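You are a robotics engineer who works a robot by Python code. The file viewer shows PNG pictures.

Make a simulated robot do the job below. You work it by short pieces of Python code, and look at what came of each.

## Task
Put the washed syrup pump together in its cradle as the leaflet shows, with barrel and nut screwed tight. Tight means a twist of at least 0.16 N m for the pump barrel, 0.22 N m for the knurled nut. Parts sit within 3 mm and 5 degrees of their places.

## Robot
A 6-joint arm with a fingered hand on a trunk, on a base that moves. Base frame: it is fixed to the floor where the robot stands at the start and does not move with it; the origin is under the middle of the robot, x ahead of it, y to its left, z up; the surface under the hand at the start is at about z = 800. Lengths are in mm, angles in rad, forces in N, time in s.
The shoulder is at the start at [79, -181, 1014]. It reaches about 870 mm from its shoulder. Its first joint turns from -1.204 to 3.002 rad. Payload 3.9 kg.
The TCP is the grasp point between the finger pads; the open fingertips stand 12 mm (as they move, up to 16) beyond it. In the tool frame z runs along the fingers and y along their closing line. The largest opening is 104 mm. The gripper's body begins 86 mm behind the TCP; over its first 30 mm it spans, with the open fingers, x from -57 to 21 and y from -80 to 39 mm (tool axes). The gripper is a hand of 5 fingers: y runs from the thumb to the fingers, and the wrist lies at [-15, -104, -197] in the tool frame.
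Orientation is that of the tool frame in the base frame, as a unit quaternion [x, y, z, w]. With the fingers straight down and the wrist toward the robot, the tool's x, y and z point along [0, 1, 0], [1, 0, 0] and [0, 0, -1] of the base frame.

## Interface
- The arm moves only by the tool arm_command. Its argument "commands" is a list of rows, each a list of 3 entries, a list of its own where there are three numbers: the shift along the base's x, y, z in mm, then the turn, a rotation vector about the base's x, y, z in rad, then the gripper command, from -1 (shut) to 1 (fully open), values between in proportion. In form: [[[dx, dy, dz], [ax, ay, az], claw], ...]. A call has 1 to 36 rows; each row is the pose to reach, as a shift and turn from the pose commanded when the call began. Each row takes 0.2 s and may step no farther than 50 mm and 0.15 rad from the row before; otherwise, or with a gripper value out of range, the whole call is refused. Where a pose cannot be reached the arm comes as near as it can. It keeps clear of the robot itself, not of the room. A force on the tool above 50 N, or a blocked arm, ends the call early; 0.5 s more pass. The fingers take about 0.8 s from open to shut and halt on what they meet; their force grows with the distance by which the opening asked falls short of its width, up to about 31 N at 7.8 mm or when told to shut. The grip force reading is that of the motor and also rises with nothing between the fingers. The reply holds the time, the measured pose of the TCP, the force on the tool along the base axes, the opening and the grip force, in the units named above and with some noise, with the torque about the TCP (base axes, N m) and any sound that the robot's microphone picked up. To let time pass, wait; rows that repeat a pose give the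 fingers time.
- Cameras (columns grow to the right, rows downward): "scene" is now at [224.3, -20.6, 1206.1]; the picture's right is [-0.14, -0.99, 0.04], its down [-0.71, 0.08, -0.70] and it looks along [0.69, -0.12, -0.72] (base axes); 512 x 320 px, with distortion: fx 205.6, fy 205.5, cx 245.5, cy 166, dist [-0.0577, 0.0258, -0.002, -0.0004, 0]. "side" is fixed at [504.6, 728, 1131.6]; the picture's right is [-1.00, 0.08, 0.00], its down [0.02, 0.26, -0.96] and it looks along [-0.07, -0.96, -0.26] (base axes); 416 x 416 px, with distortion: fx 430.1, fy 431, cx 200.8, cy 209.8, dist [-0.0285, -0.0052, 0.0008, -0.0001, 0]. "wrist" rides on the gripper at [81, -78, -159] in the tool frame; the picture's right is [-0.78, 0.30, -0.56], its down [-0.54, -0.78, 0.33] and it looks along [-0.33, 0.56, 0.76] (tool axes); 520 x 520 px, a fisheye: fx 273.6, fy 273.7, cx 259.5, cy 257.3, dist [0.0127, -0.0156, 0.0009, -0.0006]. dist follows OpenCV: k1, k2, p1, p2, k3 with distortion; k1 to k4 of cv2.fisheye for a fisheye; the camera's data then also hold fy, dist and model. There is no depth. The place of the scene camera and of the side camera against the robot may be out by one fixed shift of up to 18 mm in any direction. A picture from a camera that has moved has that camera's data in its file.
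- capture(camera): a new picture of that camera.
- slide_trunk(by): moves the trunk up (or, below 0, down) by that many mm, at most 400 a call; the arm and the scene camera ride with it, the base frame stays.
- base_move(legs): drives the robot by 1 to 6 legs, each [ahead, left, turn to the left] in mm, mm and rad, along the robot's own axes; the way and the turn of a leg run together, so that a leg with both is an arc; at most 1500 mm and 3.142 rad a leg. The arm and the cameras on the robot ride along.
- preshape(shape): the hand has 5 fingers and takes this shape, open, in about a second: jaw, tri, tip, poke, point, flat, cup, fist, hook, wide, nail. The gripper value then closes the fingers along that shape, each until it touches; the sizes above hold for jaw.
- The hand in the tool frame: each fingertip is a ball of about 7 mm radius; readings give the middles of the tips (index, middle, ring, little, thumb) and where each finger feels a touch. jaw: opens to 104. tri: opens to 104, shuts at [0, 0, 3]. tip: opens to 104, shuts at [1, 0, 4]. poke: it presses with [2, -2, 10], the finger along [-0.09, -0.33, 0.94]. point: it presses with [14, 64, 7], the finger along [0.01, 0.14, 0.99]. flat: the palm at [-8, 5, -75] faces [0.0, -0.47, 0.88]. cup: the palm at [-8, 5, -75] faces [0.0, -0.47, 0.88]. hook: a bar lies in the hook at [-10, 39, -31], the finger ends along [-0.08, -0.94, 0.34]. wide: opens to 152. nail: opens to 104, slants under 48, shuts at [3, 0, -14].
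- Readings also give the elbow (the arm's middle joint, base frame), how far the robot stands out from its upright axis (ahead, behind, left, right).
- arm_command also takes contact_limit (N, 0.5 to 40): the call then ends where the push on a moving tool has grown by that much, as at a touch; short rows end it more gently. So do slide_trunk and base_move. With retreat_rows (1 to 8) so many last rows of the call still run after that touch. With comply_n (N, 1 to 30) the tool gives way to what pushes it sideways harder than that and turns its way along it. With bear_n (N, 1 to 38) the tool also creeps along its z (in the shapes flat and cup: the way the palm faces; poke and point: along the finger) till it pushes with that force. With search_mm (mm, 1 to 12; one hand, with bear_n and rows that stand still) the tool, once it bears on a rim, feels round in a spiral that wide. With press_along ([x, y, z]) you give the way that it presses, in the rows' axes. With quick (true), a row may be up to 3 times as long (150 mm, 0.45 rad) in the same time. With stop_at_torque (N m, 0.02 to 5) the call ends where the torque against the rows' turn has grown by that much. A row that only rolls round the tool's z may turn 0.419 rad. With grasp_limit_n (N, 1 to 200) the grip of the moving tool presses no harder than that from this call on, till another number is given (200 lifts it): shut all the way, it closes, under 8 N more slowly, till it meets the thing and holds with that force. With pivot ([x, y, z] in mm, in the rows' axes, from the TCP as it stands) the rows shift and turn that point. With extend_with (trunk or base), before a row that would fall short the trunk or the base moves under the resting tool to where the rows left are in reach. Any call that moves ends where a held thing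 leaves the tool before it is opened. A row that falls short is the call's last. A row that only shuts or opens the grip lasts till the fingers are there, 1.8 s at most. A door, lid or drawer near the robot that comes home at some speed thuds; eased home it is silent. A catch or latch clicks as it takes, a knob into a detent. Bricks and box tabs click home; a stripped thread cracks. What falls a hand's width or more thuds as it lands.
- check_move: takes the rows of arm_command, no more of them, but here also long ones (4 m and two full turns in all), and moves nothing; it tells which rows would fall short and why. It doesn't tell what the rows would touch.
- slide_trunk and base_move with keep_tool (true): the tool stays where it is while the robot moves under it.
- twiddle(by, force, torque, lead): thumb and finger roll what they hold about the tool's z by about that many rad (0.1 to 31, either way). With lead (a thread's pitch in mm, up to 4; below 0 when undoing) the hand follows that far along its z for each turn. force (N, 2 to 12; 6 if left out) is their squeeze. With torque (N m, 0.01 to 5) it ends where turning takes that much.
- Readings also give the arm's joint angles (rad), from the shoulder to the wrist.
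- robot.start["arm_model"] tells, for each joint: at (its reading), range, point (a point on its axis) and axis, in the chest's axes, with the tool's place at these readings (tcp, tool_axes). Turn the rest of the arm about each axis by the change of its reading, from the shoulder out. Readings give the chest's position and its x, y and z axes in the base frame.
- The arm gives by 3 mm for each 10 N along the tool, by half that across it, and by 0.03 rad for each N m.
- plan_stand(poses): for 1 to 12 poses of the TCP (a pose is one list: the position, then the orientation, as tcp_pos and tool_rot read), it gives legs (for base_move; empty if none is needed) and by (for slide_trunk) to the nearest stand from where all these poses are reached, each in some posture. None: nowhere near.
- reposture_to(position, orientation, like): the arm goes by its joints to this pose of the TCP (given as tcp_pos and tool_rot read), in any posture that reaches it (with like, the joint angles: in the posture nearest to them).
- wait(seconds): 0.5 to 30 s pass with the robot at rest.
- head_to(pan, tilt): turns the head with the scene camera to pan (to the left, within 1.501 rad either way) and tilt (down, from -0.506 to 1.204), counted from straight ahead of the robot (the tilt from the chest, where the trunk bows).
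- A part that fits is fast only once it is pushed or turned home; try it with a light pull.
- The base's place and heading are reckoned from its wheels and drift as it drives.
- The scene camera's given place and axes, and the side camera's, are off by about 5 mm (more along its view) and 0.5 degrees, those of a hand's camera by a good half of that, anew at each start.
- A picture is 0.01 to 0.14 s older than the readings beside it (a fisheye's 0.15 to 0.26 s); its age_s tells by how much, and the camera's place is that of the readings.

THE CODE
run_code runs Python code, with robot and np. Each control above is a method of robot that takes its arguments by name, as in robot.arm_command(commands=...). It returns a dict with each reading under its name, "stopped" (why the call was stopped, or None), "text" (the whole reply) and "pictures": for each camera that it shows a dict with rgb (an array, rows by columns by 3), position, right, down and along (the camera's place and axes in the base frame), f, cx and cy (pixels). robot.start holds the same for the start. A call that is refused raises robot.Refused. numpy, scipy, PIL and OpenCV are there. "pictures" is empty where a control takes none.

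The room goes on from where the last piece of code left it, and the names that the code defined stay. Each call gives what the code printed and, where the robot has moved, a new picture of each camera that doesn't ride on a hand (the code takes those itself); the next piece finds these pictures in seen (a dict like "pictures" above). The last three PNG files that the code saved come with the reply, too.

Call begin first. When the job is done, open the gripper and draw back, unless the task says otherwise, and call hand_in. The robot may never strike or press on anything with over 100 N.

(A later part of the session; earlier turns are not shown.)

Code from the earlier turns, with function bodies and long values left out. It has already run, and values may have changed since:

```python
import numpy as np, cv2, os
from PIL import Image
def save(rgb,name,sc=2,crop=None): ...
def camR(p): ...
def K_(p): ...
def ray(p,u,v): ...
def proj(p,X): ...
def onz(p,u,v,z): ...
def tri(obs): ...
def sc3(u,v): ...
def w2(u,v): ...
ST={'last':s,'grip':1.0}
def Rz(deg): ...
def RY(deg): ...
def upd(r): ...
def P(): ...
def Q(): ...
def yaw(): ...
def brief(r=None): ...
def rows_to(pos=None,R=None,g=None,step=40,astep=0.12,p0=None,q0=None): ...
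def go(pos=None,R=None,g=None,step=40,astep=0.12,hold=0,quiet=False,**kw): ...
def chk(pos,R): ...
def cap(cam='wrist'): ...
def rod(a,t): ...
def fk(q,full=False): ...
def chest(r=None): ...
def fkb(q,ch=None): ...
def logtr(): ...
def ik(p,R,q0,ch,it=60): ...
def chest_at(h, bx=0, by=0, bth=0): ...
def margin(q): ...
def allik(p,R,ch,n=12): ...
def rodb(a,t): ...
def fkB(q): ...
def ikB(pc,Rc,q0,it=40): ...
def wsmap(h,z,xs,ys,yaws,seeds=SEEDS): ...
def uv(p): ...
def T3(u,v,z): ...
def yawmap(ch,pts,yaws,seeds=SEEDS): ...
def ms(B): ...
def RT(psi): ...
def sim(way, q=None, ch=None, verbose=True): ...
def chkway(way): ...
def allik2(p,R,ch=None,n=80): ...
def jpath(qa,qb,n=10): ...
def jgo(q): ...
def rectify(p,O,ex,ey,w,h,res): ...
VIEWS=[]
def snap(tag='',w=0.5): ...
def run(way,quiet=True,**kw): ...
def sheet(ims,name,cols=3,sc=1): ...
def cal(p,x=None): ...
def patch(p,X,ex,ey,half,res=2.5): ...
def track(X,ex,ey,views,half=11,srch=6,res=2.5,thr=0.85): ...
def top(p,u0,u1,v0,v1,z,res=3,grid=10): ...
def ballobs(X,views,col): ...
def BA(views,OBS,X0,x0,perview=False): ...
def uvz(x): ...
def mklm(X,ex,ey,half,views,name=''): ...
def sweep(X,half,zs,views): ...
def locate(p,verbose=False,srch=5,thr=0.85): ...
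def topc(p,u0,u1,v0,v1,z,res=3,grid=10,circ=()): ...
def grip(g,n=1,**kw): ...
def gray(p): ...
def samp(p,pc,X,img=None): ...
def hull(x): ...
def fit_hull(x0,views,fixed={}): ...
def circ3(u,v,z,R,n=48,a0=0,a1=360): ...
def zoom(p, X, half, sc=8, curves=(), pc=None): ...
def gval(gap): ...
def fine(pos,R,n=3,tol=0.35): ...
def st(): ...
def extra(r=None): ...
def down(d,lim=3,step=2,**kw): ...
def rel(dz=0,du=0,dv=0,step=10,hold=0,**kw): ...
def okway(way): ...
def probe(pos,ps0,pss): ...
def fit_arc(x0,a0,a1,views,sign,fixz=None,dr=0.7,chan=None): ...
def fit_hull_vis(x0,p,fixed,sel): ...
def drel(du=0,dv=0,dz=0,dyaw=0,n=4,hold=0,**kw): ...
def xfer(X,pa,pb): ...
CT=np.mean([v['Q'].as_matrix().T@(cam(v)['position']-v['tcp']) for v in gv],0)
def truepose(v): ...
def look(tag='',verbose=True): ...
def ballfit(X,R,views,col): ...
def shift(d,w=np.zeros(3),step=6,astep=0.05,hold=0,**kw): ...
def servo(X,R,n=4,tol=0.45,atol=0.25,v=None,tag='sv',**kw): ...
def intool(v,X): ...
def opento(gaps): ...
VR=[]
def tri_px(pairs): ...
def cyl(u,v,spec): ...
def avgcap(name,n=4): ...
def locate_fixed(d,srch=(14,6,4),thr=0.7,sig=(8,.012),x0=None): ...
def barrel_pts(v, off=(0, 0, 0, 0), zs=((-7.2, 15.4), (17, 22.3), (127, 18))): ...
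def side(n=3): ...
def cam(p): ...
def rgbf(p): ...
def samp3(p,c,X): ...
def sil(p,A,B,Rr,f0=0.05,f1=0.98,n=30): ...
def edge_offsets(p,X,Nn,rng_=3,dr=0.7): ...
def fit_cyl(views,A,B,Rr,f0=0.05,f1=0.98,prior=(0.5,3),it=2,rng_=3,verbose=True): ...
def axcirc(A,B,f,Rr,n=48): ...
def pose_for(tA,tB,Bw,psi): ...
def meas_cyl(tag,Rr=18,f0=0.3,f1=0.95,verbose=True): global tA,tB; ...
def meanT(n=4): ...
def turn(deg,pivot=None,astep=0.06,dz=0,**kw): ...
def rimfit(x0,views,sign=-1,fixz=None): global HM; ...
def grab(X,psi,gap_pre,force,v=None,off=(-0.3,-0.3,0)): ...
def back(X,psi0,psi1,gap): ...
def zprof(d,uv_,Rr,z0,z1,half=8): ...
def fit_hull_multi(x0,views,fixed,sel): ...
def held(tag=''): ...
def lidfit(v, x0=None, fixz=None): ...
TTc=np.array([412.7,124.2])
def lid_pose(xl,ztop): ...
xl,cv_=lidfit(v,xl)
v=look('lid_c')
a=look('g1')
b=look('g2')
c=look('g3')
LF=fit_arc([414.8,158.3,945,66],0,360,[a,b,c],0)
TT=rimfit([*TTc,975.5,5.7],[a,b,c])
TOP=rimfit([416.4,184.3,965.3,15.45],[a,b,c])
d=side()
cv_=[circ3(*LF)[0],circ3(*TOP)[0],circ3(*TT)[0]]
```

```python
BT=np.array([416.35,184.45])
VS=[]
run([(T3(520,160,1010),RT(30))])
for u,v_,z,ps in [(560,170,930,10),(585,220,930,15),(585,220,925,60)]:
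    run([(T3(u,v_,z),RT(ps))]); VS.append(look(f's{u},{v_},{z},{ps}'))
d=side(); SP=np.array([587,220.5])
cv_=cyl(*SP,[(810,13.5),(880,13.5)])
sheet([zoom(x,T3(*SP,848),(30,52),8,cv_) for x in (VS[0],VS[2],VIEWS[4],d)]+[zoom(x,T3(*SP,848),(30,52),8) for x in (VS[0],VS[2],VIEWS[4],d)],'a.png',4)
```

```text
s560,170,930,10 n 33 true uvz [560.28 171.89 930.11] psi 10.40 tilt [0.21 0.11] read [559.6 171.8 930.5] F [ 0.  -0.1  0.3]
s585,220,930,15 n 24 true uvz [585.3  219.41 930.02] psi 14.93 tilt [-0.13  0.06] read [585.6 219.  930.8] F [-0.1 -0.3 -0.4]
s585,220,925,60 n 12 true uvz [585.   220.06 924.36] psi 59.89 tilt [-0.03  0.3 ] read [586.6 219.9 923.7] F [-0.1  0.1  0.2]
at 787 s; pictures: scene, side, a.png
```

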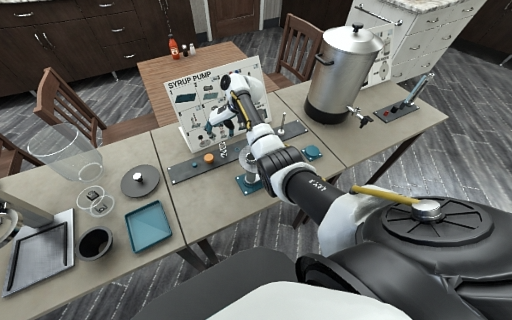

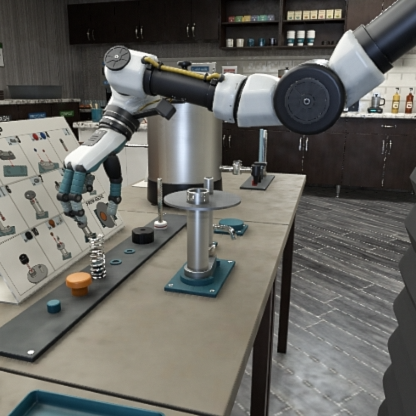

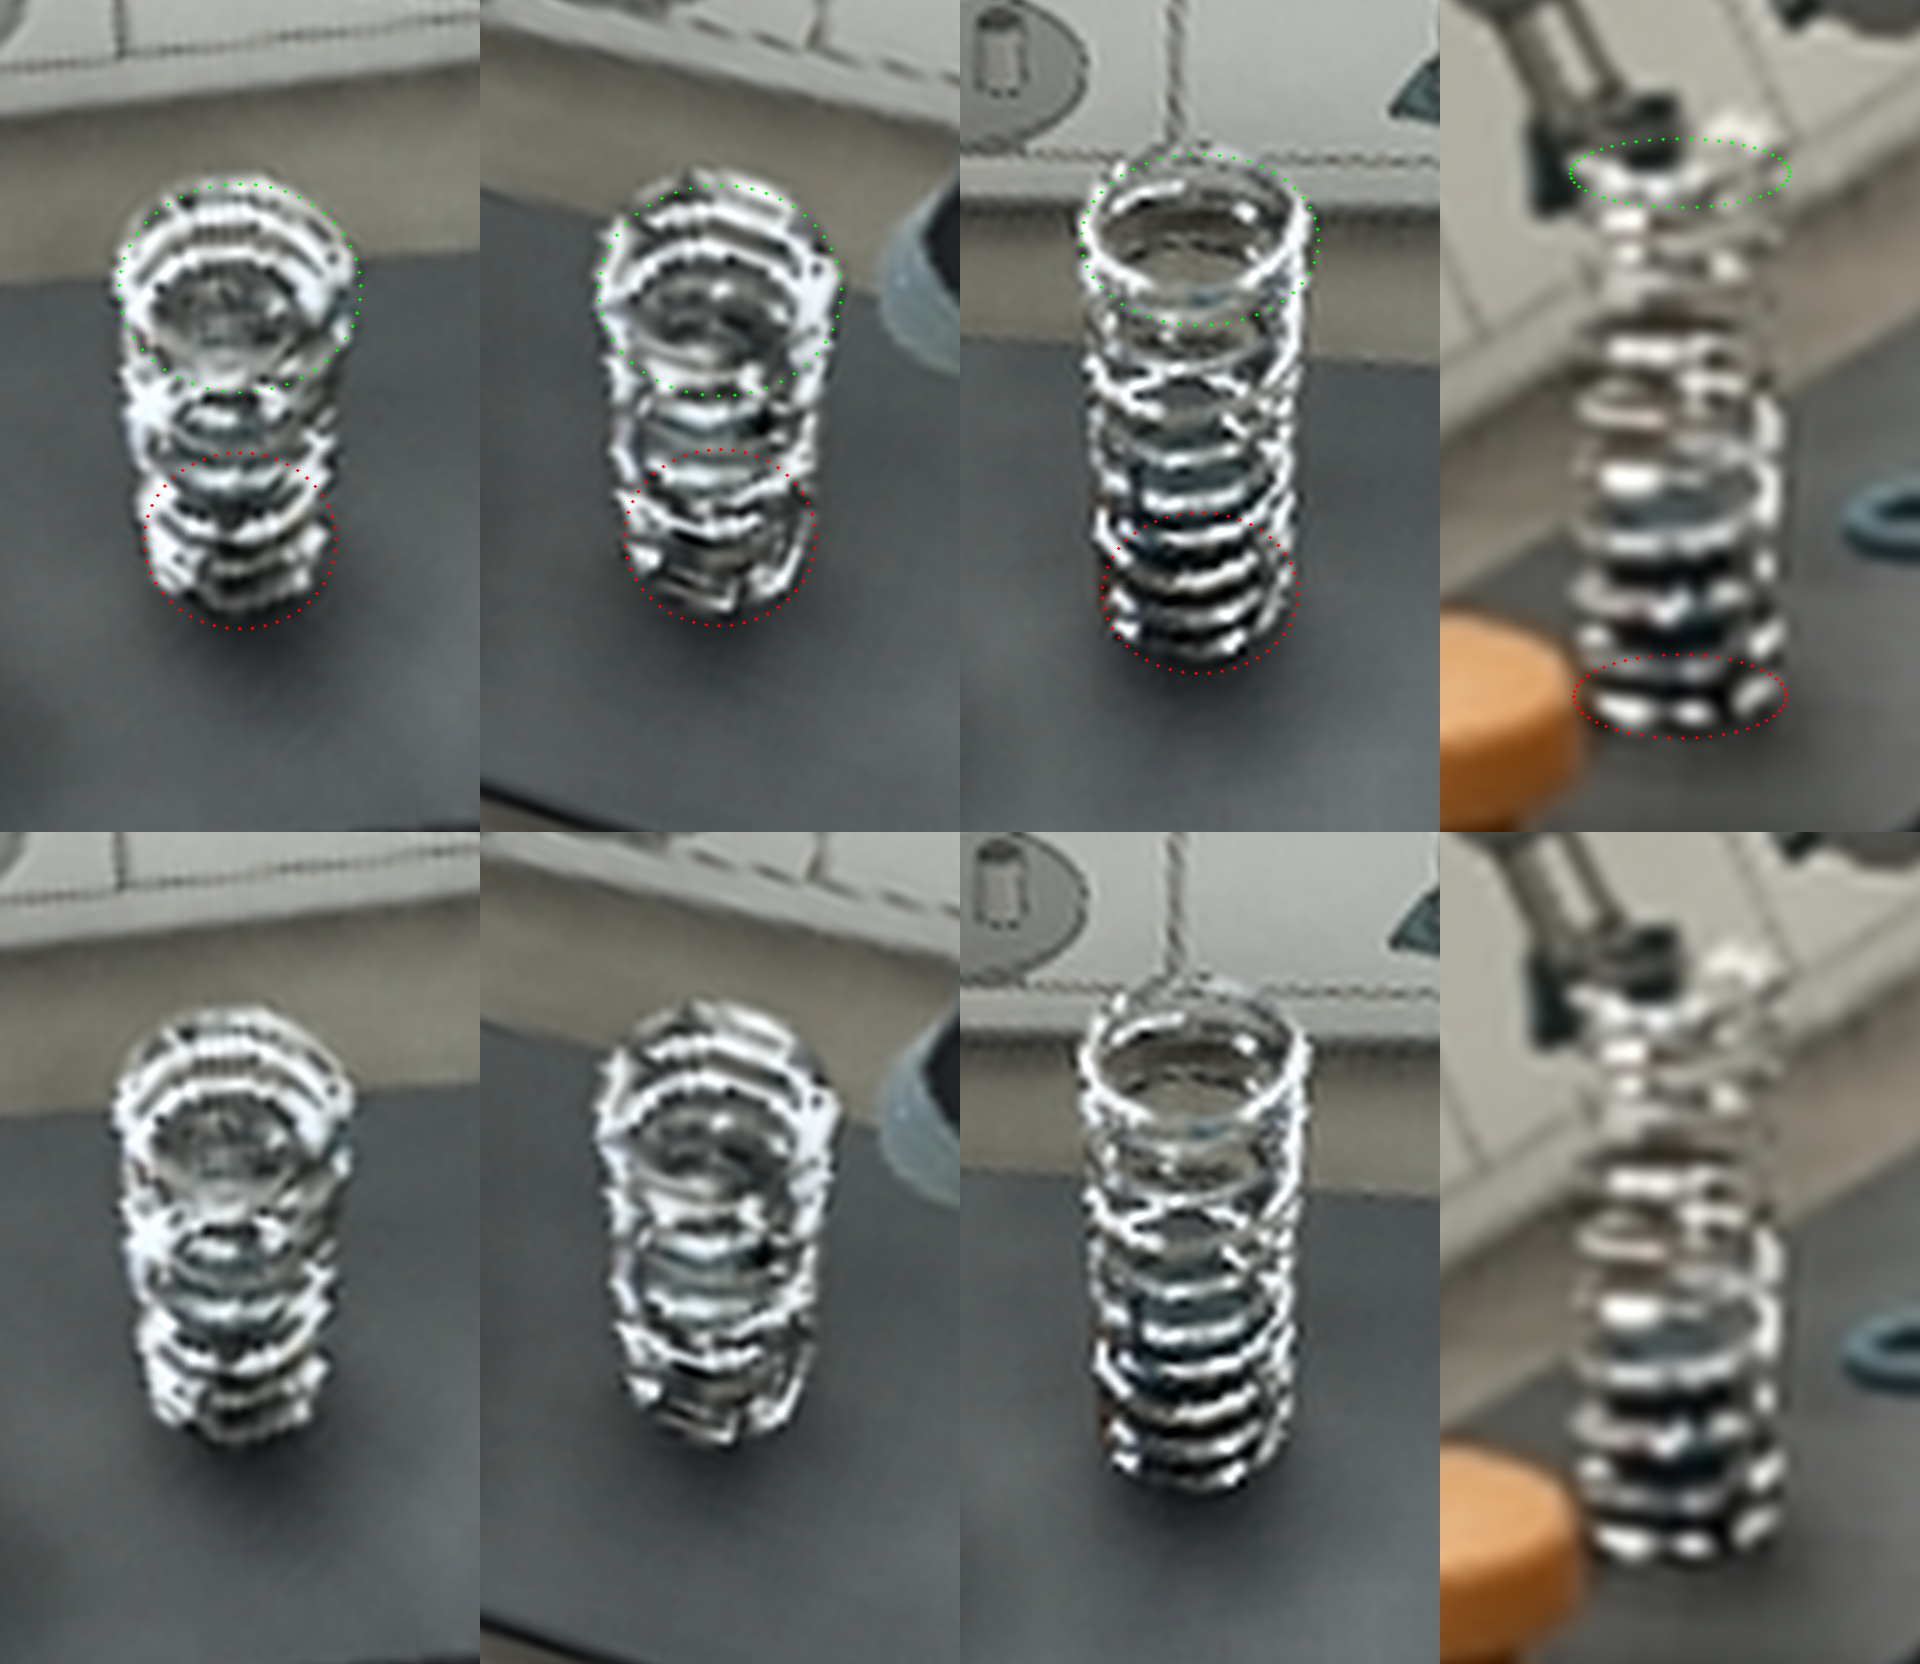

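```python
SP=np.array([587.1,221.0]); R=RT(20)
G=T3(*SP,876.5)-R.apply([0,0.6,0])
run([(G+[0,0,45],R)])
v=servo(G+[0,0,22],R,n=1,contact_limit=3); v=servo(G,R,v=v,n=3,contact_limit=3)
grip(gval(33),1); grip(-1,3,grasp_limit_n=5); st(); extra(); grip(-1,2,grasp_limit_n=9); st(); extra()
a=look('sp_g')
r=rel(dz=40,step=4,contact_limit=5); extra(); b=look('sp_l'); d=side()
tA,tB=intool(a,T3(*SP,881.5)),intool(a,T3(*SP,810)); A2,B2=b['T']+b['R'].apply(tA),b['T']+b['R'].apply(tB)
cv_=[axcirc(A2,B2,0,13.2),axcirc(A2,B2,1,13.2)]
sheet([zoom(a,T3(*SP,850),(35,60),8),zoom(b,(A2+B2)/2,(35,60),8,cv_),zoom(d,(A2+B2)/2,(35,60),8,cv_)],'a.png',3)
```

```text
servo 0 n 25 err [-0.43 -0.28  0.05] rot [-0.2  -0.04  0.16] F [ 0.1 -0.2 -0.1]
servo 2 n 27 err [-0.24 -0.08 -0.53] rot [-0.09  0.08  0.15] F [-0.3 -0.1 -0.3]
uvz [586.3 220.5 875.3] psi 20.0 tilt [-0.  -0.1] F [ 0.3 -0.   0.1] T [-0.03  0.02 -0.01] gap 20.4 gf 5.4 stop None
mean force: [0.28, -0.1, 0.09]
fingertips: [[8.9, 18.0, 4.0], [-9.2, 16.8, 3.8], [-25.3, -6.1, -61.0], [-36.1, -8.2, -65.5], [-0.2, -17.8, 2.9]]
touch: [[6.2, 13.2, 4.2], [-6.1, 12.1, 3.8], -, -, [1.9, -11.8, 3.1]]
joints allow a turn about the tool's z of: [1.92, -0.873]
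uvz [586.5 220.5 875.3] psi 20.0 tilt [-0.  -0.1] F [ 0.1 -0.  -0.4] T [0.   0.02 0.02] gap 20.8 gf 9.4 stop None
mean force: [0.04, -0.05, -0.38]
fingertips: [[8.6, 16.6, 4.0], [-9.2, 16.8, 3.8], [-25.4, -4.9, -64.6], [-37.7, -6.0, -69.8], [1.2, -16.1, 2.9]]
touch: [[6.2, 12.9, 3.8], [-7.1, 11.5, 4.0], -, -, [1.1, -12.1, 3.1]]
joints allow a turn about the tool's z of: [1.92, -0.873]
sp_g n 27 true uvz [586.37 220.83 875.91] psi 20.15 tilt [-0.08 -0.08] read [586.5 220.5 875.3] F [ 0.3 -0.2 -0.2]
uvz [587.1 221.1 917.1] psi 20.0 tilt [-0.  -0.1] F [-0.1  0.2  0. ] T [-0.   -0.02  0.01] gap 21.4 gf 9.0 stop None
fingertips: [[8.6, 16.6, 4.0], [-9.2, 16.8, 3.8], [-25.4, -4.9, -64.6], [-37.7, -6.0, -69.8], [-0.1, -16.8, 2.0]]
touch: [[6.0, 12.7, 3.1], [-7.1, 13.3, 4.5], -, -, [1.3, -12.0, 2.9]]
joints allow a turn about the tool's z of: [2.094, -0.873]
sp_l n 22 true uvz [587.15 221.28 916.64] psi 20.18 tilt [-0.01 -0.06] read [587.1 221.3 917. ] F [ 0.1  0.1 -0.3]
at 802 s; pictures: scene, side, a.png
```

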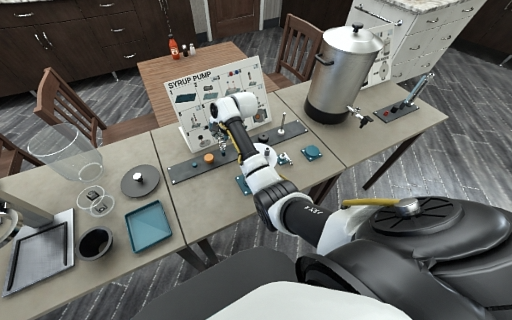

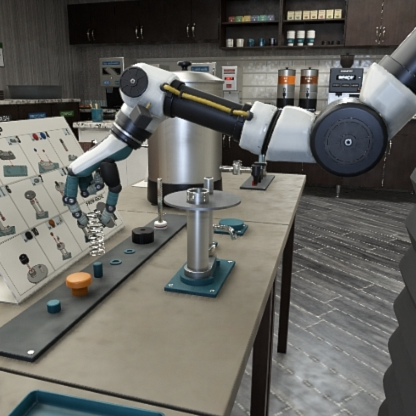

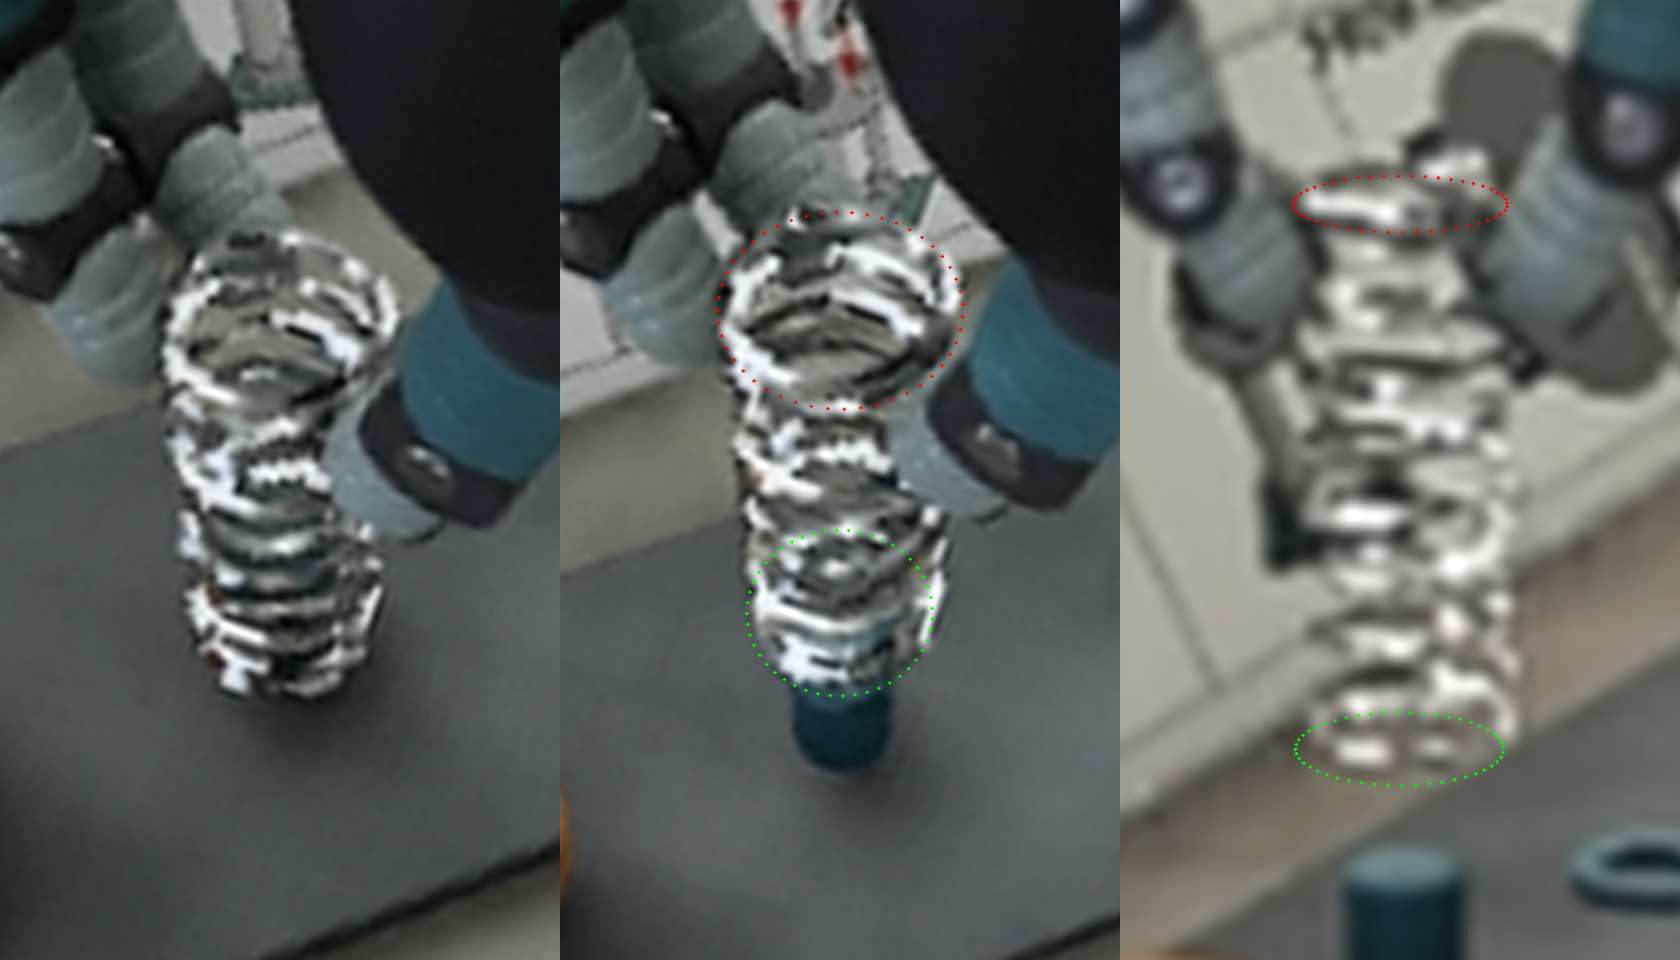

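```python
tB=intool(b,B2+T3(-1.9,-0.1,0)); print(tA,tB)
X,R2=pose_for(tA,tB,T3(*BT,972),15)
way=[(T3(580,215,1055),RT(20)),(T3(480,190,1058),RT(15)),(X+[0,0,16],R2)]
sim(way+[(X,R2),(X-[0,0,62],R2)]); print(okway(way+[(X,R2),(X-[0,0,62],R2)]))
run(way,step=22)
v=servo(X,R2,n=3,contact_limit=3); v,A2,B2=held(); d=side()
cv_=[axcirc(A2,B2,0,13.2),axcirc(A2,B2,1,13.2),circ3(*BT,965.3,15.5)[0]]
sheet([zoom(v,B2+[0,0,20],(35,60),8,cv_),zoom(d,B2+[0,0,20],(35,60),8,cv_),zoom(v,B2+[0,0,20],(35,60),8)],'a.png',3)
```

```text
[-0.094  0.729 -5.59 ] [ 0.529 -0.954 65.911]
ok q [ 0.665  0.129  1.587  0.341 -1.633 -0.272] min margin 0.37
ok q [ 0.388  0.29   2.038  0.451 -1.753 -0.052] min margin 0.25
ok q [ 0.151  0.49   2.296  0.582 -1.671  0.124] min margin 0.22
ok q [ 0.119  0.468  2.276  0.554 -1.631  0.095] min margin 0.24
ok q [ 0.021  0.387  2.174  0.466 -1.473 -0.013] min margin 0.27
every row is in reach
servo 2 n 29 err [ 0.3  -0.3  -0.62] rot [ 0.   -0.32 -0.23] F [-0.3 -0.3 -0.4]
 top [ 416.36  184.24 1042.98] bot [416.75 184.22 971.46] F [-0.3 -0.1 -0. ]
at 812 s; pictures: scene, side, a.png
```

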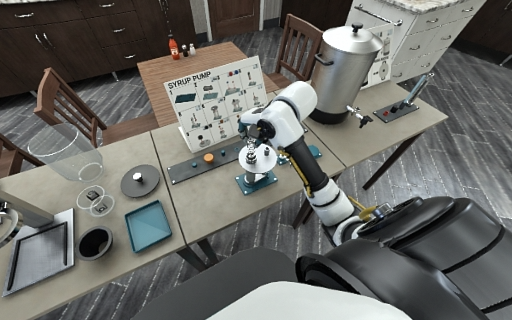

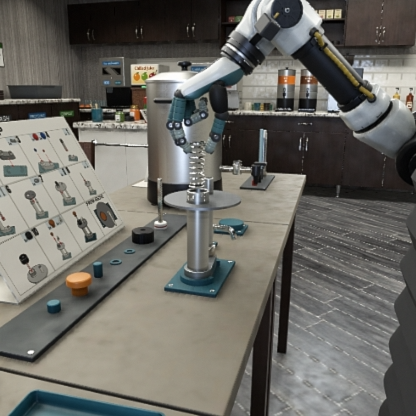

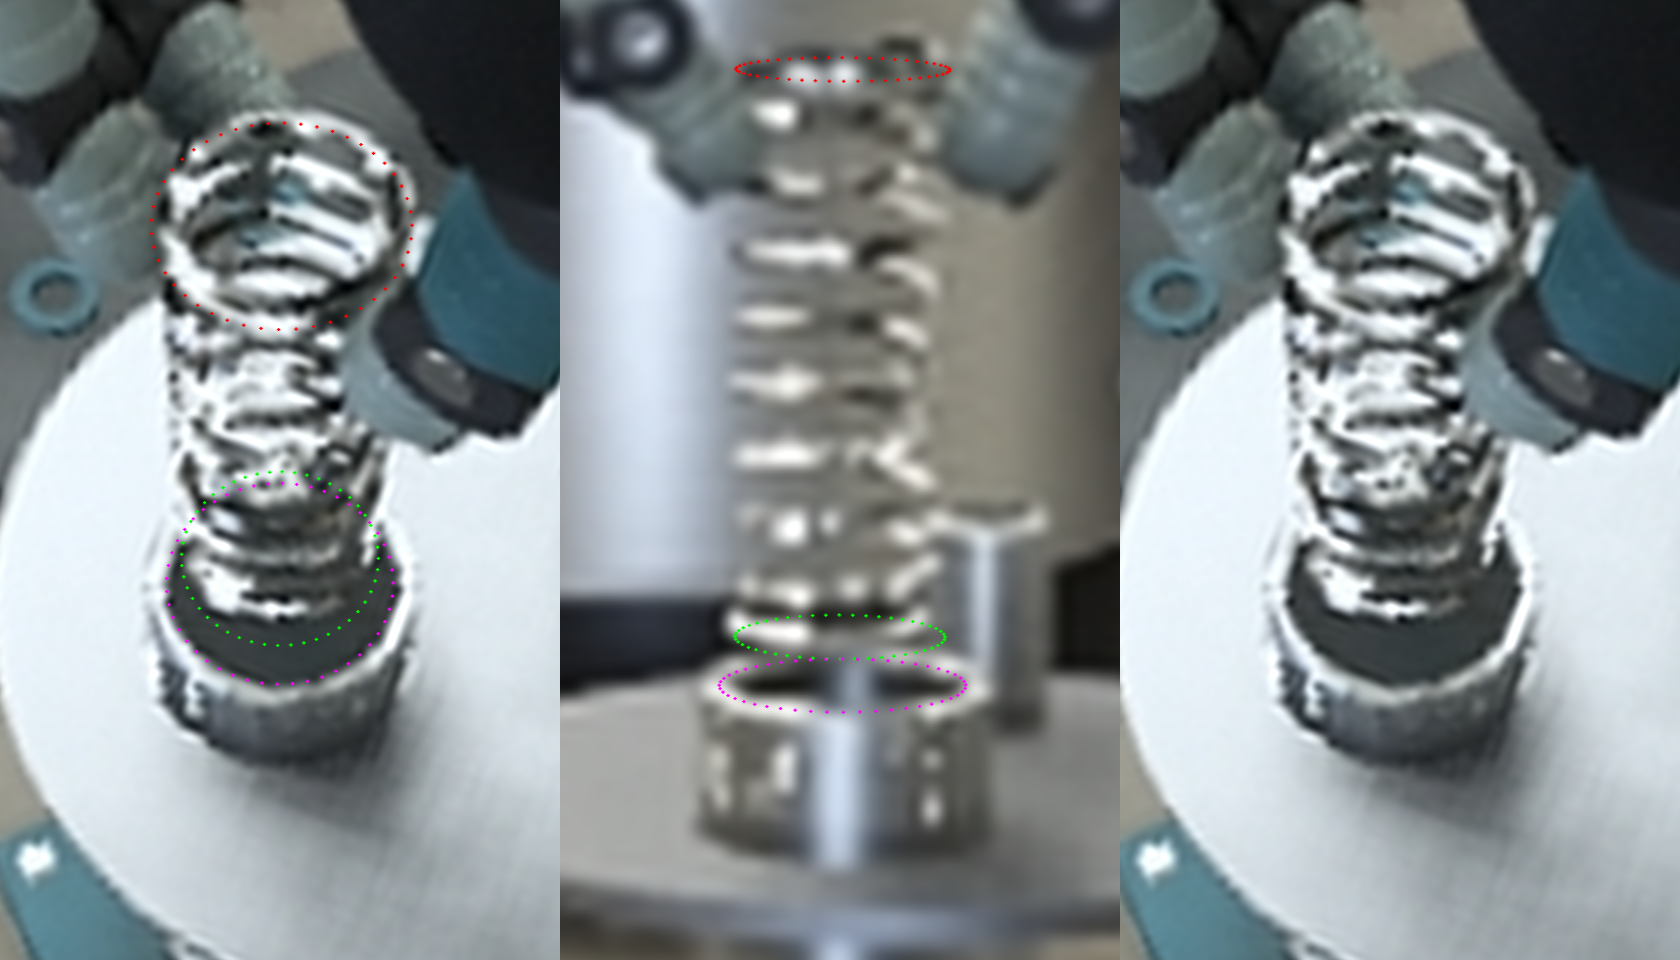

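```python
drel(du=-1.3,dv=0.7,dz=-2,n=2,contact_limit=2.5)
r=down(14,lim=2.5,step=1.2)
if not r['stopped']:
    r=down(44,lim=2.5,step=2)
v,A2,B2=held(); extra(); d=side()
sheet([zoom(v,T3(*BT,970),(35,45),8),zoom(d,T3(*BT,970),(35,45),8)],'a.png',2)
```

```text
uvz [ 414.2  185.  1035.8] psi 14.9 tilt [ 1.6 -0.1] F [ 0.7  0.1 -0.6] T [-0.01  0.01  0.01] gap 20.3 gf 9.1 stop None
uvz [ 414.8  184.9 1020.7] psi 14.9 tilt [ 1.6 -0.1] F [-0.2  0.   0.5] T [-0.01 -0.   -0.01] gap 20.3 gf 8.9 stop None
uvz [414.8 185.2 978. ] psi 14.6 tilt [ 1.5 -0.3] F [ 0.1  0.4 -1.2] T [ 0.03 -0.01  0.02] gap 20.3 gf 9.0 stop None
 top [414.26 185.16 983.31] bot [414.54 185.19 911.78] F [-0.  -0.4 -0.6]
mean force: [-0.16, -0.4, -0.59]
fingertips: [[8.0, 17.3, 3.9], [-9.2, 16.8, 3.8], [-25.4, -4.9, -64.6], [-37.7, -6.0, -69.8], [0.3, -17.0, 2.8]]
touch: [[5.5, 12.7, 3.7], [-6.8, 12.0, 4.4], -, -, [-0.2, -12.0, 3.0]]
at 821 s; pictures: scene, side, a.png
```

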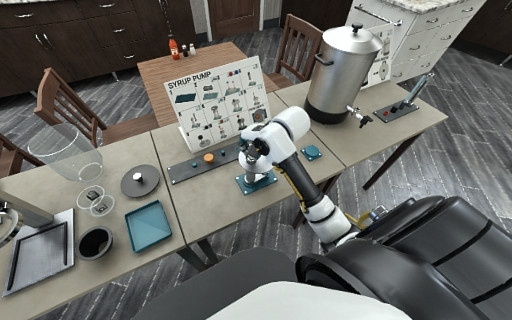

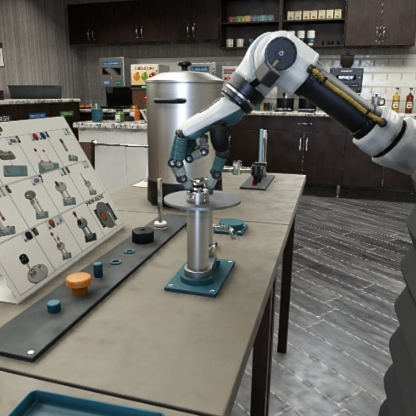

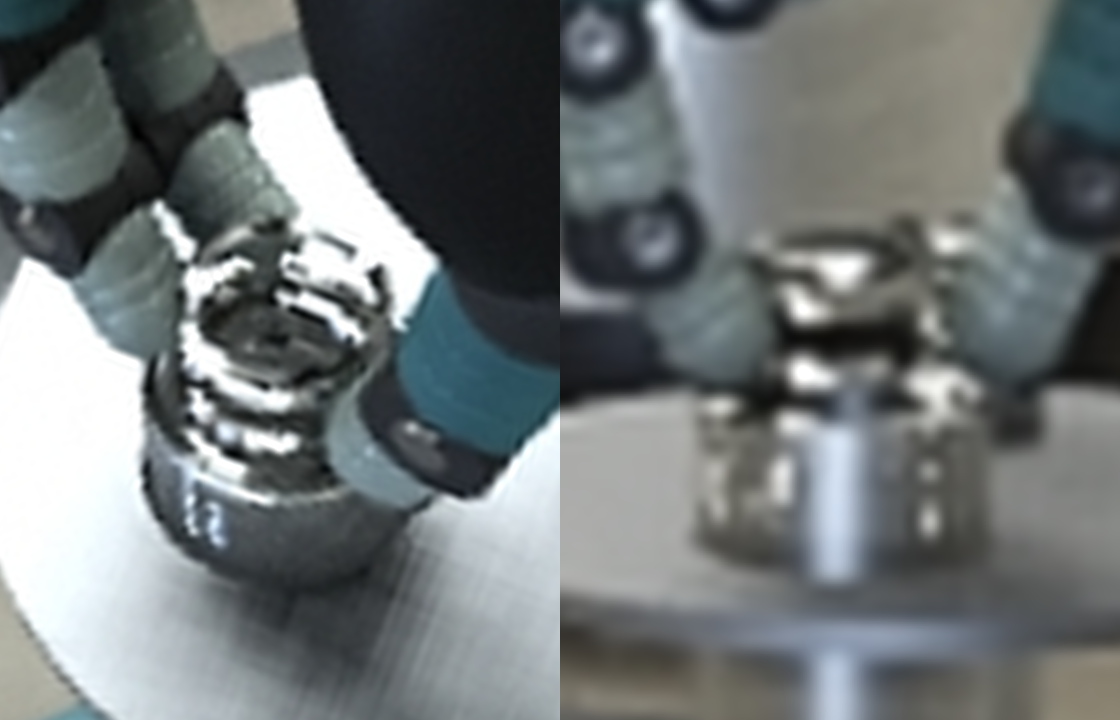

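```python
drel(du=1.5,dv=-0.5,dz=-1,n=2,contact_limit=2.5)
opento([28,34,40,40])
rel(dz=35,step=10)
def over(uv_,z,psi):  # TCP so that the camera is above uv_
    R=RT(psi); o=R.apply(CT); return T3(*uv_,z)-np.r_[o[:2],0],R
X,R=over(BT,1000,10); print(uvz(X)); run([(X+[0,0,10],R),(X-[0,0,40],R)]); v=look('in1')
Image.fromarray(zoom(v,T3(*BT,930)+[0.01,0,0],26,14,[circ3(*BT,914.5,13.2,24)[0],circ3(*BT,843,15.5,24)[0]])).save('a.png')
```

```text
uvz [415.8 184.7 977.9] psi 14.7 tilt [1.7 0. ] F [-0.6 -0.2 -0.3] T [ 0.02 -0.03  0.  ] gap 20.6 gf 8.9 stop None
uvz [414.9 184.7 976.7] psi 14.8 tilt [ 1.7 -0.1] F [-0.1  0.1 -0. ] T [-0.02 -0.01 -0.01] gap 39.2 gf 0.1 stop None
mean force: [-0.06, 0.17, -0.01]
fingertips: [[9.4, 27.4, 3.4], [-8.8, 27.1, 4.7], [-24.1, -7.0, -56.1], [-35.3, -8.1, -61.9], [-0.3, -27.1, 2.7]]
joints allow a turn about the tool's z of: [0.698, -1.396]
uvz [ 416.1  183.7 1012.2] psi 14.8 tilt [ 1.7 -0.1] F [-0.1  0.2  0.1] T [ 0.    0.   -0.04] gap 39.7 gf 0.1 stop None
[ 510.784  119.153 1000.   ]
in1 n 40 true uvz [510.95 117.96 958.58] psi 10.19 tilt [0.02 0.14] read [511.1 119.1 959.1] F [0.3 0.2 0.3]
at 827 s; pictures: scene, side, a.png
```

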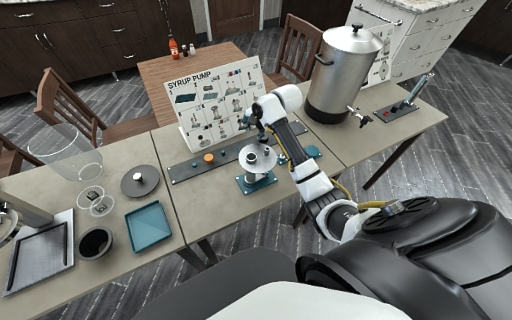

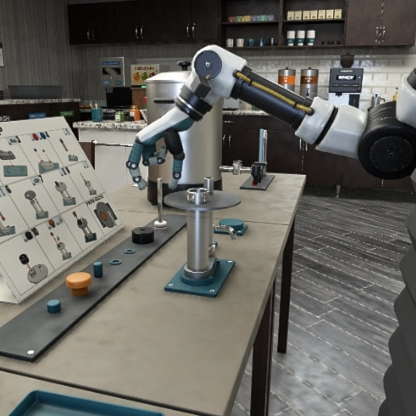

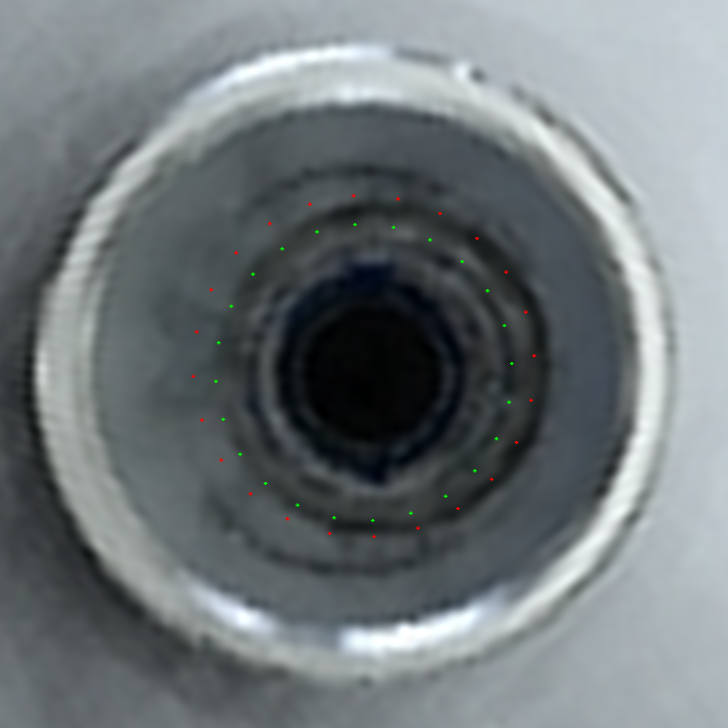

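```python
rel(dz=50,step=15)
run([(T3(530,20,1000),RT(0)),(T3(560,-50,985),RT(-10))]); a=look('p1')
run([(T3(500,-60,900),RT(-10))]); b=look('p2')
vs=[VR[1],VR[2],VR[3],VR[4],b]; d=side()
A2,B2=fit_cyl(vs,T3(574,-69,930),T3(574,-69,810),4.3,0.03,0.75,prior=(2,2))
PL=uvz((A2+B2)/2)[:2]
cv_=cyl(*PL,[(930,4.3),(823,14.5),(810,14.5)])
sheet([zoom(x,T3(*PL,870),(28,75),7,cv_) for x in (VR[2],b,VIEWS[5],d,a)],'a.png',5)
```

```text
uvz [ 512.2  118.5 1009.2] psi 10.0 tilt [-0.1  0.1] F [ 0.3 -0.4 -0.1] T [ 0.01 -0.01  0.02] gap 39.6 gf 0.1 stop None
p1 n 36 true uvz [559.23 -49.32 985.04] psi -10.21 tilt [-0.1  -0.23] read [560.3 -49.4 983.9] F [ 0.1 -0.   0.5]
p2 n 19 true uvz [500.41 -58.66 900.88] psi -10.12 tilt [0.12 0.3 ] read [501.  -59.2 900.6] F [-0.  -0.1  0.1]
top [573.8  -69.18 930.  ] bot [575.24 -69.49 810.  ] dR [0.49 0.54 0.61 0.54 0.31] n [60 60 57 57 51] med 0.18
at 833 s; pictures: scene, side, a.png
```

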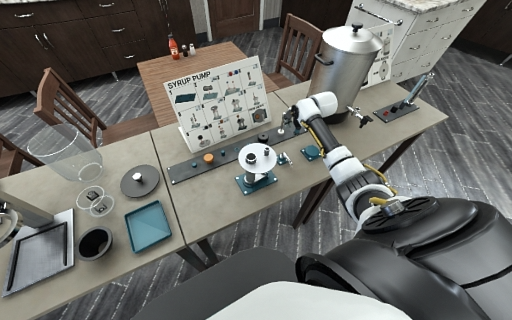

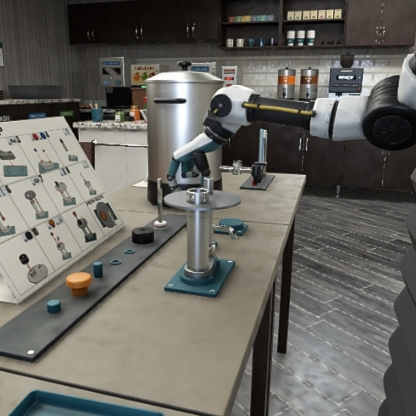

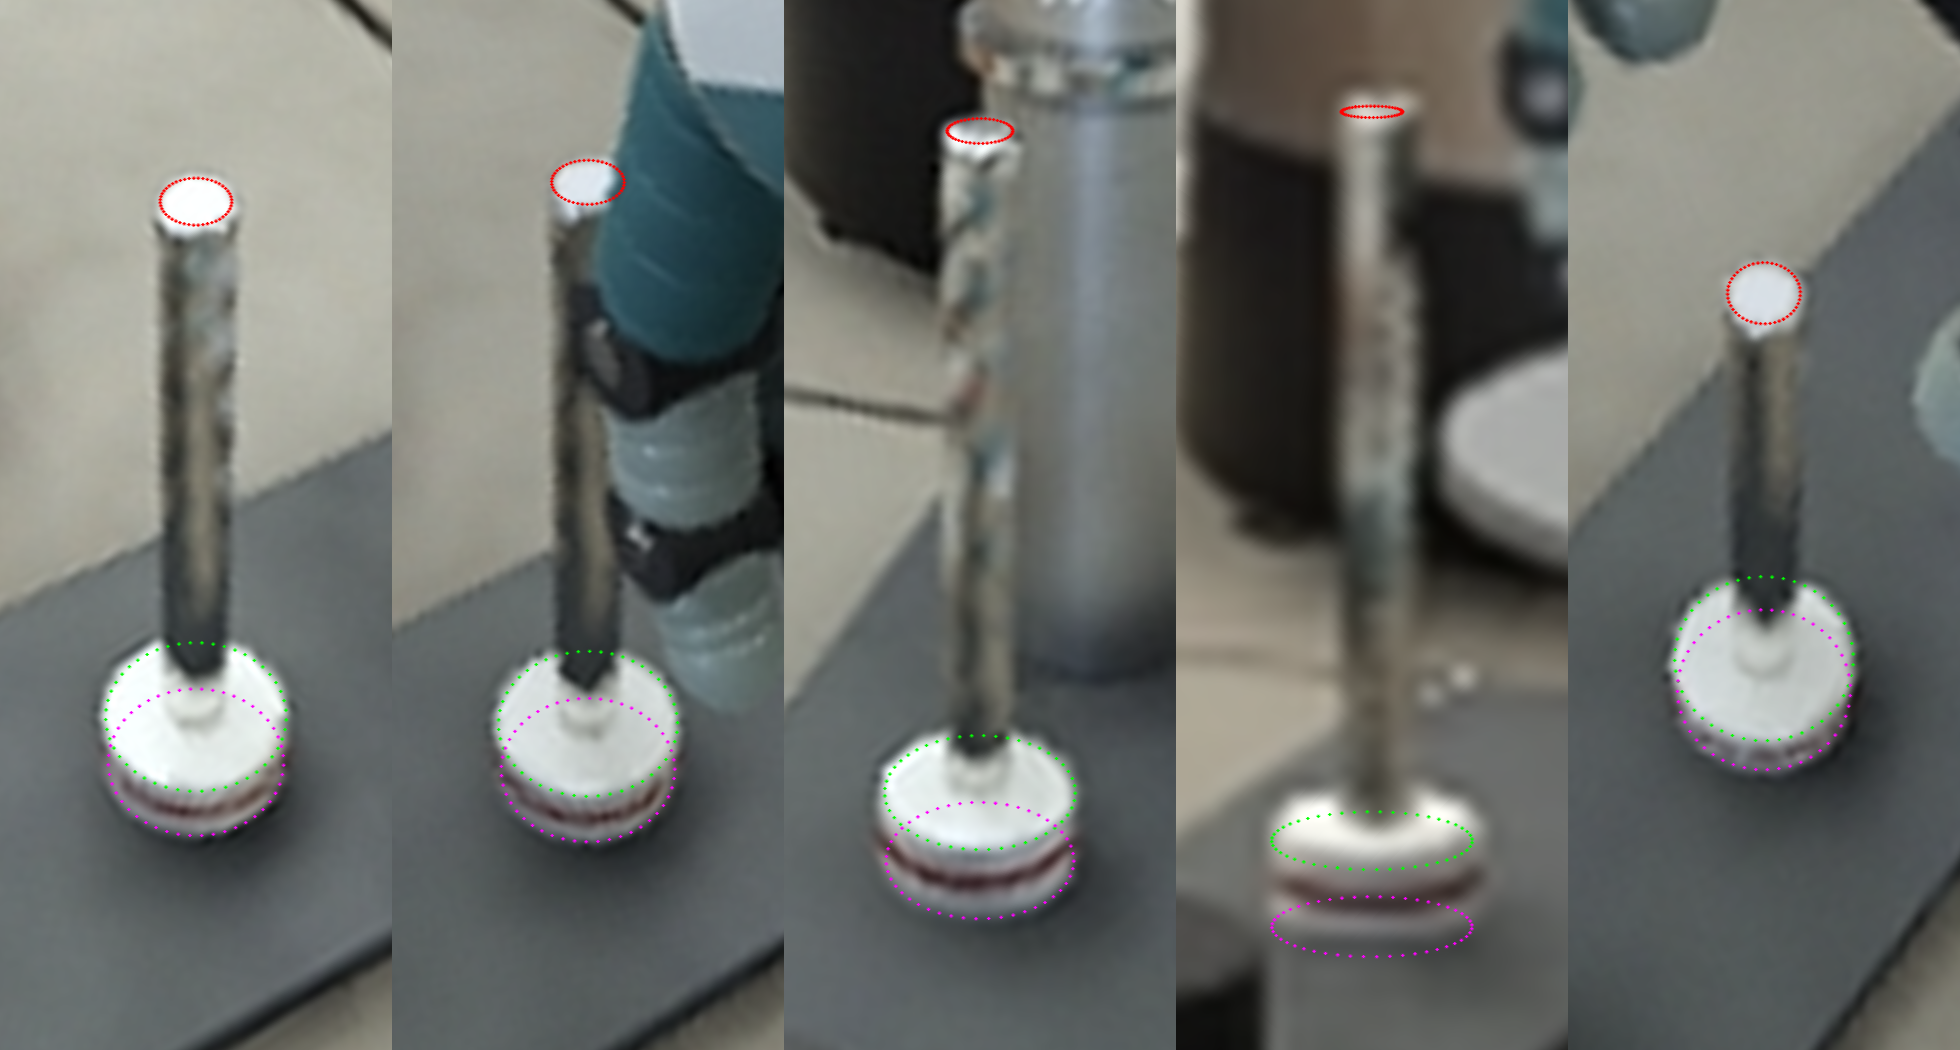

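```python
PL=np.array([574.3,-69.3])
run([(T3(485,-58,905),RT(-10)),(T3(490,-58,985),RT(-10))],step=20)
upd(robot.preshape(shape='tip')); grip(gval(32))
R=RT(-10); G=T3(*PL,919.5)-R.apply([0.3,-0.8,0])
way=[(G+[0,0,60],R),(G,R),(G+[0,0,100],R),(T3(540,60,1090),RT(10)),(T3(470,160,1095),RT(15)),(T3(*BT,1095),RT(15)),(T3(*BT,1020),RT(15))]
sim(way); print(okway(way))
run(way[:1],step=25)
v=servo(G+[0,0,28],R,n=1,contact_limit=3); v=servo(G,R,v=v,n=4,contact_limit=3); print(ST['last']['fingertips'])
sheet([zoom(v,T3(*PL,915),40,8,cyl(*PL,[(930,4.3)])),zoom(side(),T3(*PL,915),40,8)],'a.png',2)
```

```text
ok q [ 0.723  0.56   1.001  0.506 -1.145 -0.14 ] min margin 0.80
ok q [ 0.732  0.518  0.812  0.508 -0.976 -0.218] min margin 0.78
ok q [ 0.748  0.584  1.079  0.508 -1.244 -0.11 ] min margin 0.76
ok q [ 0.614  0.56   1.638  0.668 -1.599 -0.106] min margin 0.41
ok q [ 0.426  0.455  2.078  0.621 -1.786  0.043] min margin 0.22
ok q [ 0.286  0.494  2.31   0.645 -1.828  0.17 ] min margin 0.18
ok q [ 0.125  0.412  2.225  0.516 -1.635  0.044] min margin 0.22
every row is in reach
servo 0 n 27 err [-1.04  1.1   0.97] rot [-0.4   0.07 -0.18] F [-0.1  0.1  0. ]
servo 3 n 21 err [-0.22 -0.22 -0.12] rot [-0.02  0.1   0.04] F [-0.2 -0.3  0. ]
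[[-0.1, 23.6, 3.8], [-9.9, -3.3, -47.6], [-24.3, -6.9, -55.2], [-36.4, -7.3, -60.0], [0.2, -24.6, 3.0]]
at 849 s; pictures: scene, side, a.png
```

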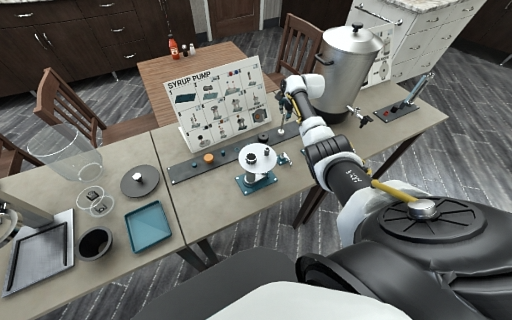

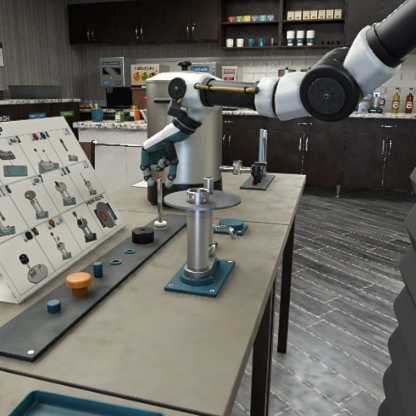

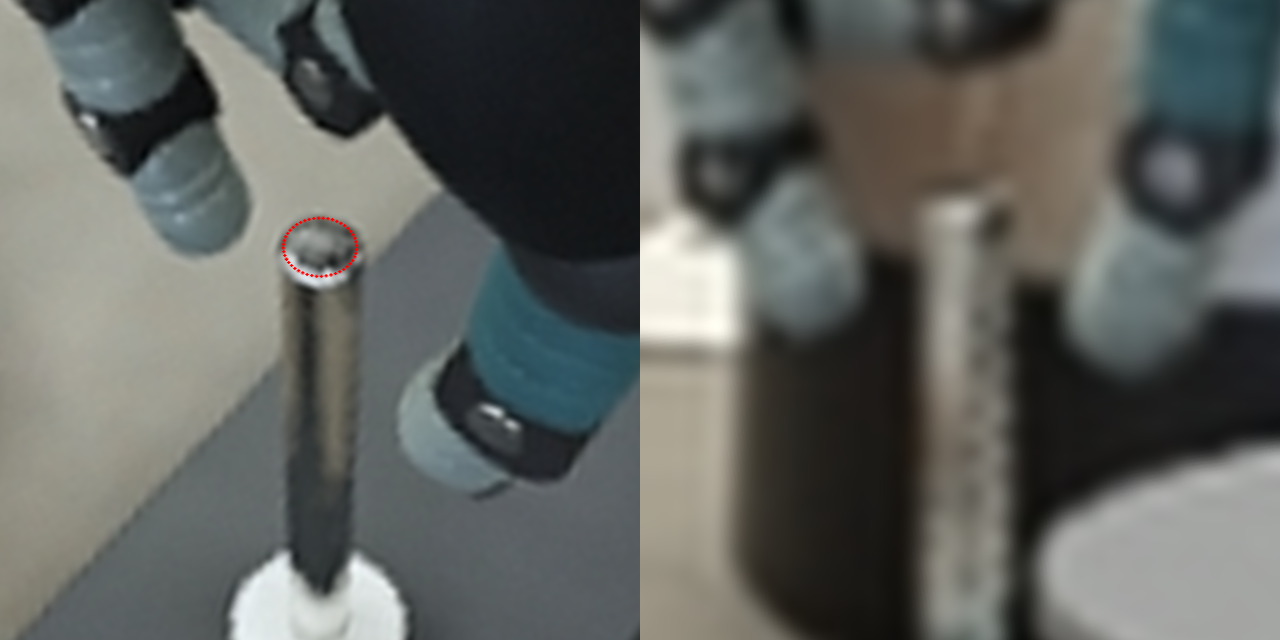

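```python
grip(gval(17),1); grip(-1,3,grasp_limit_n=5); st(); extra(); grip(-1,2,grasp_limit_n=10); st(); extra()
a=look('pl_g'); tA,tB=intool(a,T3(*PL,930)),intool(a,T3(*PL,810)); print(tA,tB)
r=rel(dz=30,step=4,contact_limit=5); extra()
v,A2,B2=held(); d=side()
cv_=[axcirc(A2,B2,0,4.5),axcirc(A2,B2,1,14.8),axcirc(A2,B2,107/120,14.8)]
sheet([zoom(v,(A2+B2)/2,(35,80),6,cv_),zoom(d,(A2+B2)/2,(35,80),6,cv_)],'a.png',2)
```

```text
uvz [576.6 -69.9 918.3] psi -10.0 tilt [-0.1 -0.1] F [-0.3  0.1 -0. ] T [ 0.01 -0.01  0.03] gap 10.2 gf 5.1 stop None
mean force: [-0.22, 0.16, -0.04]
fingertips: [[0.8, 9.2, 3.1], [-8.2, -2.2, -51.5], [-24.5, -6.9, -60.6], [-35.8, -8.4, -64.7], [-0.2, -12.0, 2.0]]
touch: [[0.9, 4.0, 3.5], -, -, -, [1.1, -5.3, 1.9]]
joints allow a turn about the tool's z of: [1.222, -0.349]
uvz [576.5 -69.9 918.2] psi -10.0 tilt [-0.1 -0.1] F [-0.1 -0.3  0.1] T [ 0.01 -0.01 -0.01] gap 8.8 gf 9.8 stop None
mean force: [-0.18, -0.24, 0.06]
fingertips: [[1.7, 8.9, 2.9], [-7.4, -1.9, -58.0], [-25.9, -5.1, -65.4], [-37.1, -5.3, -69.9], [-0.3, -10.8, 2.5]]
touch: [[0.7, 3.9, 3.1], -, -, -, [1.2, -5.4, 1.9]]
joints allow a turn about the tool's z of: [1.222, -0.349]
pl_g n 21 true uvz [574.8  -69.94 919.36] psi -9.97 tilt [-0.1  -0.01] read [576.5 -69.9 918.2] F [ 0.1 -0.2  0. ]
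[  0.538  -0.618 -10.636] [  0.599  -0.419 109.364]
uvz [575.  -69.5 950. ] psi -10.0 tilt [-0.1 -0.1] F [-0.7  1.2 -2.1] T [-0.03  0.02 -0.03] gap 8.0 gf 9.6 stop None
fingertips: [[1.0, 9.1, 4.0], [-7.4, -1.9, -58.0], [-24.5, -4.2, -65.6], [-37.1, -5.3, -69.9], [0.5, -10.1, 2.0]]
touch: [[0.8, 5.2, 2.9], -, -, -, [1.0, -4.9, 3.3]]
joints allow a turn about the tool's z of: [1.396, -0.349]
 top [574.53 -69.13 959.74] bot [574.43 -69.07 839.74] F [ 0.2  0.  -0.6]
at 855 s; pictures: scene, side, a.png
```

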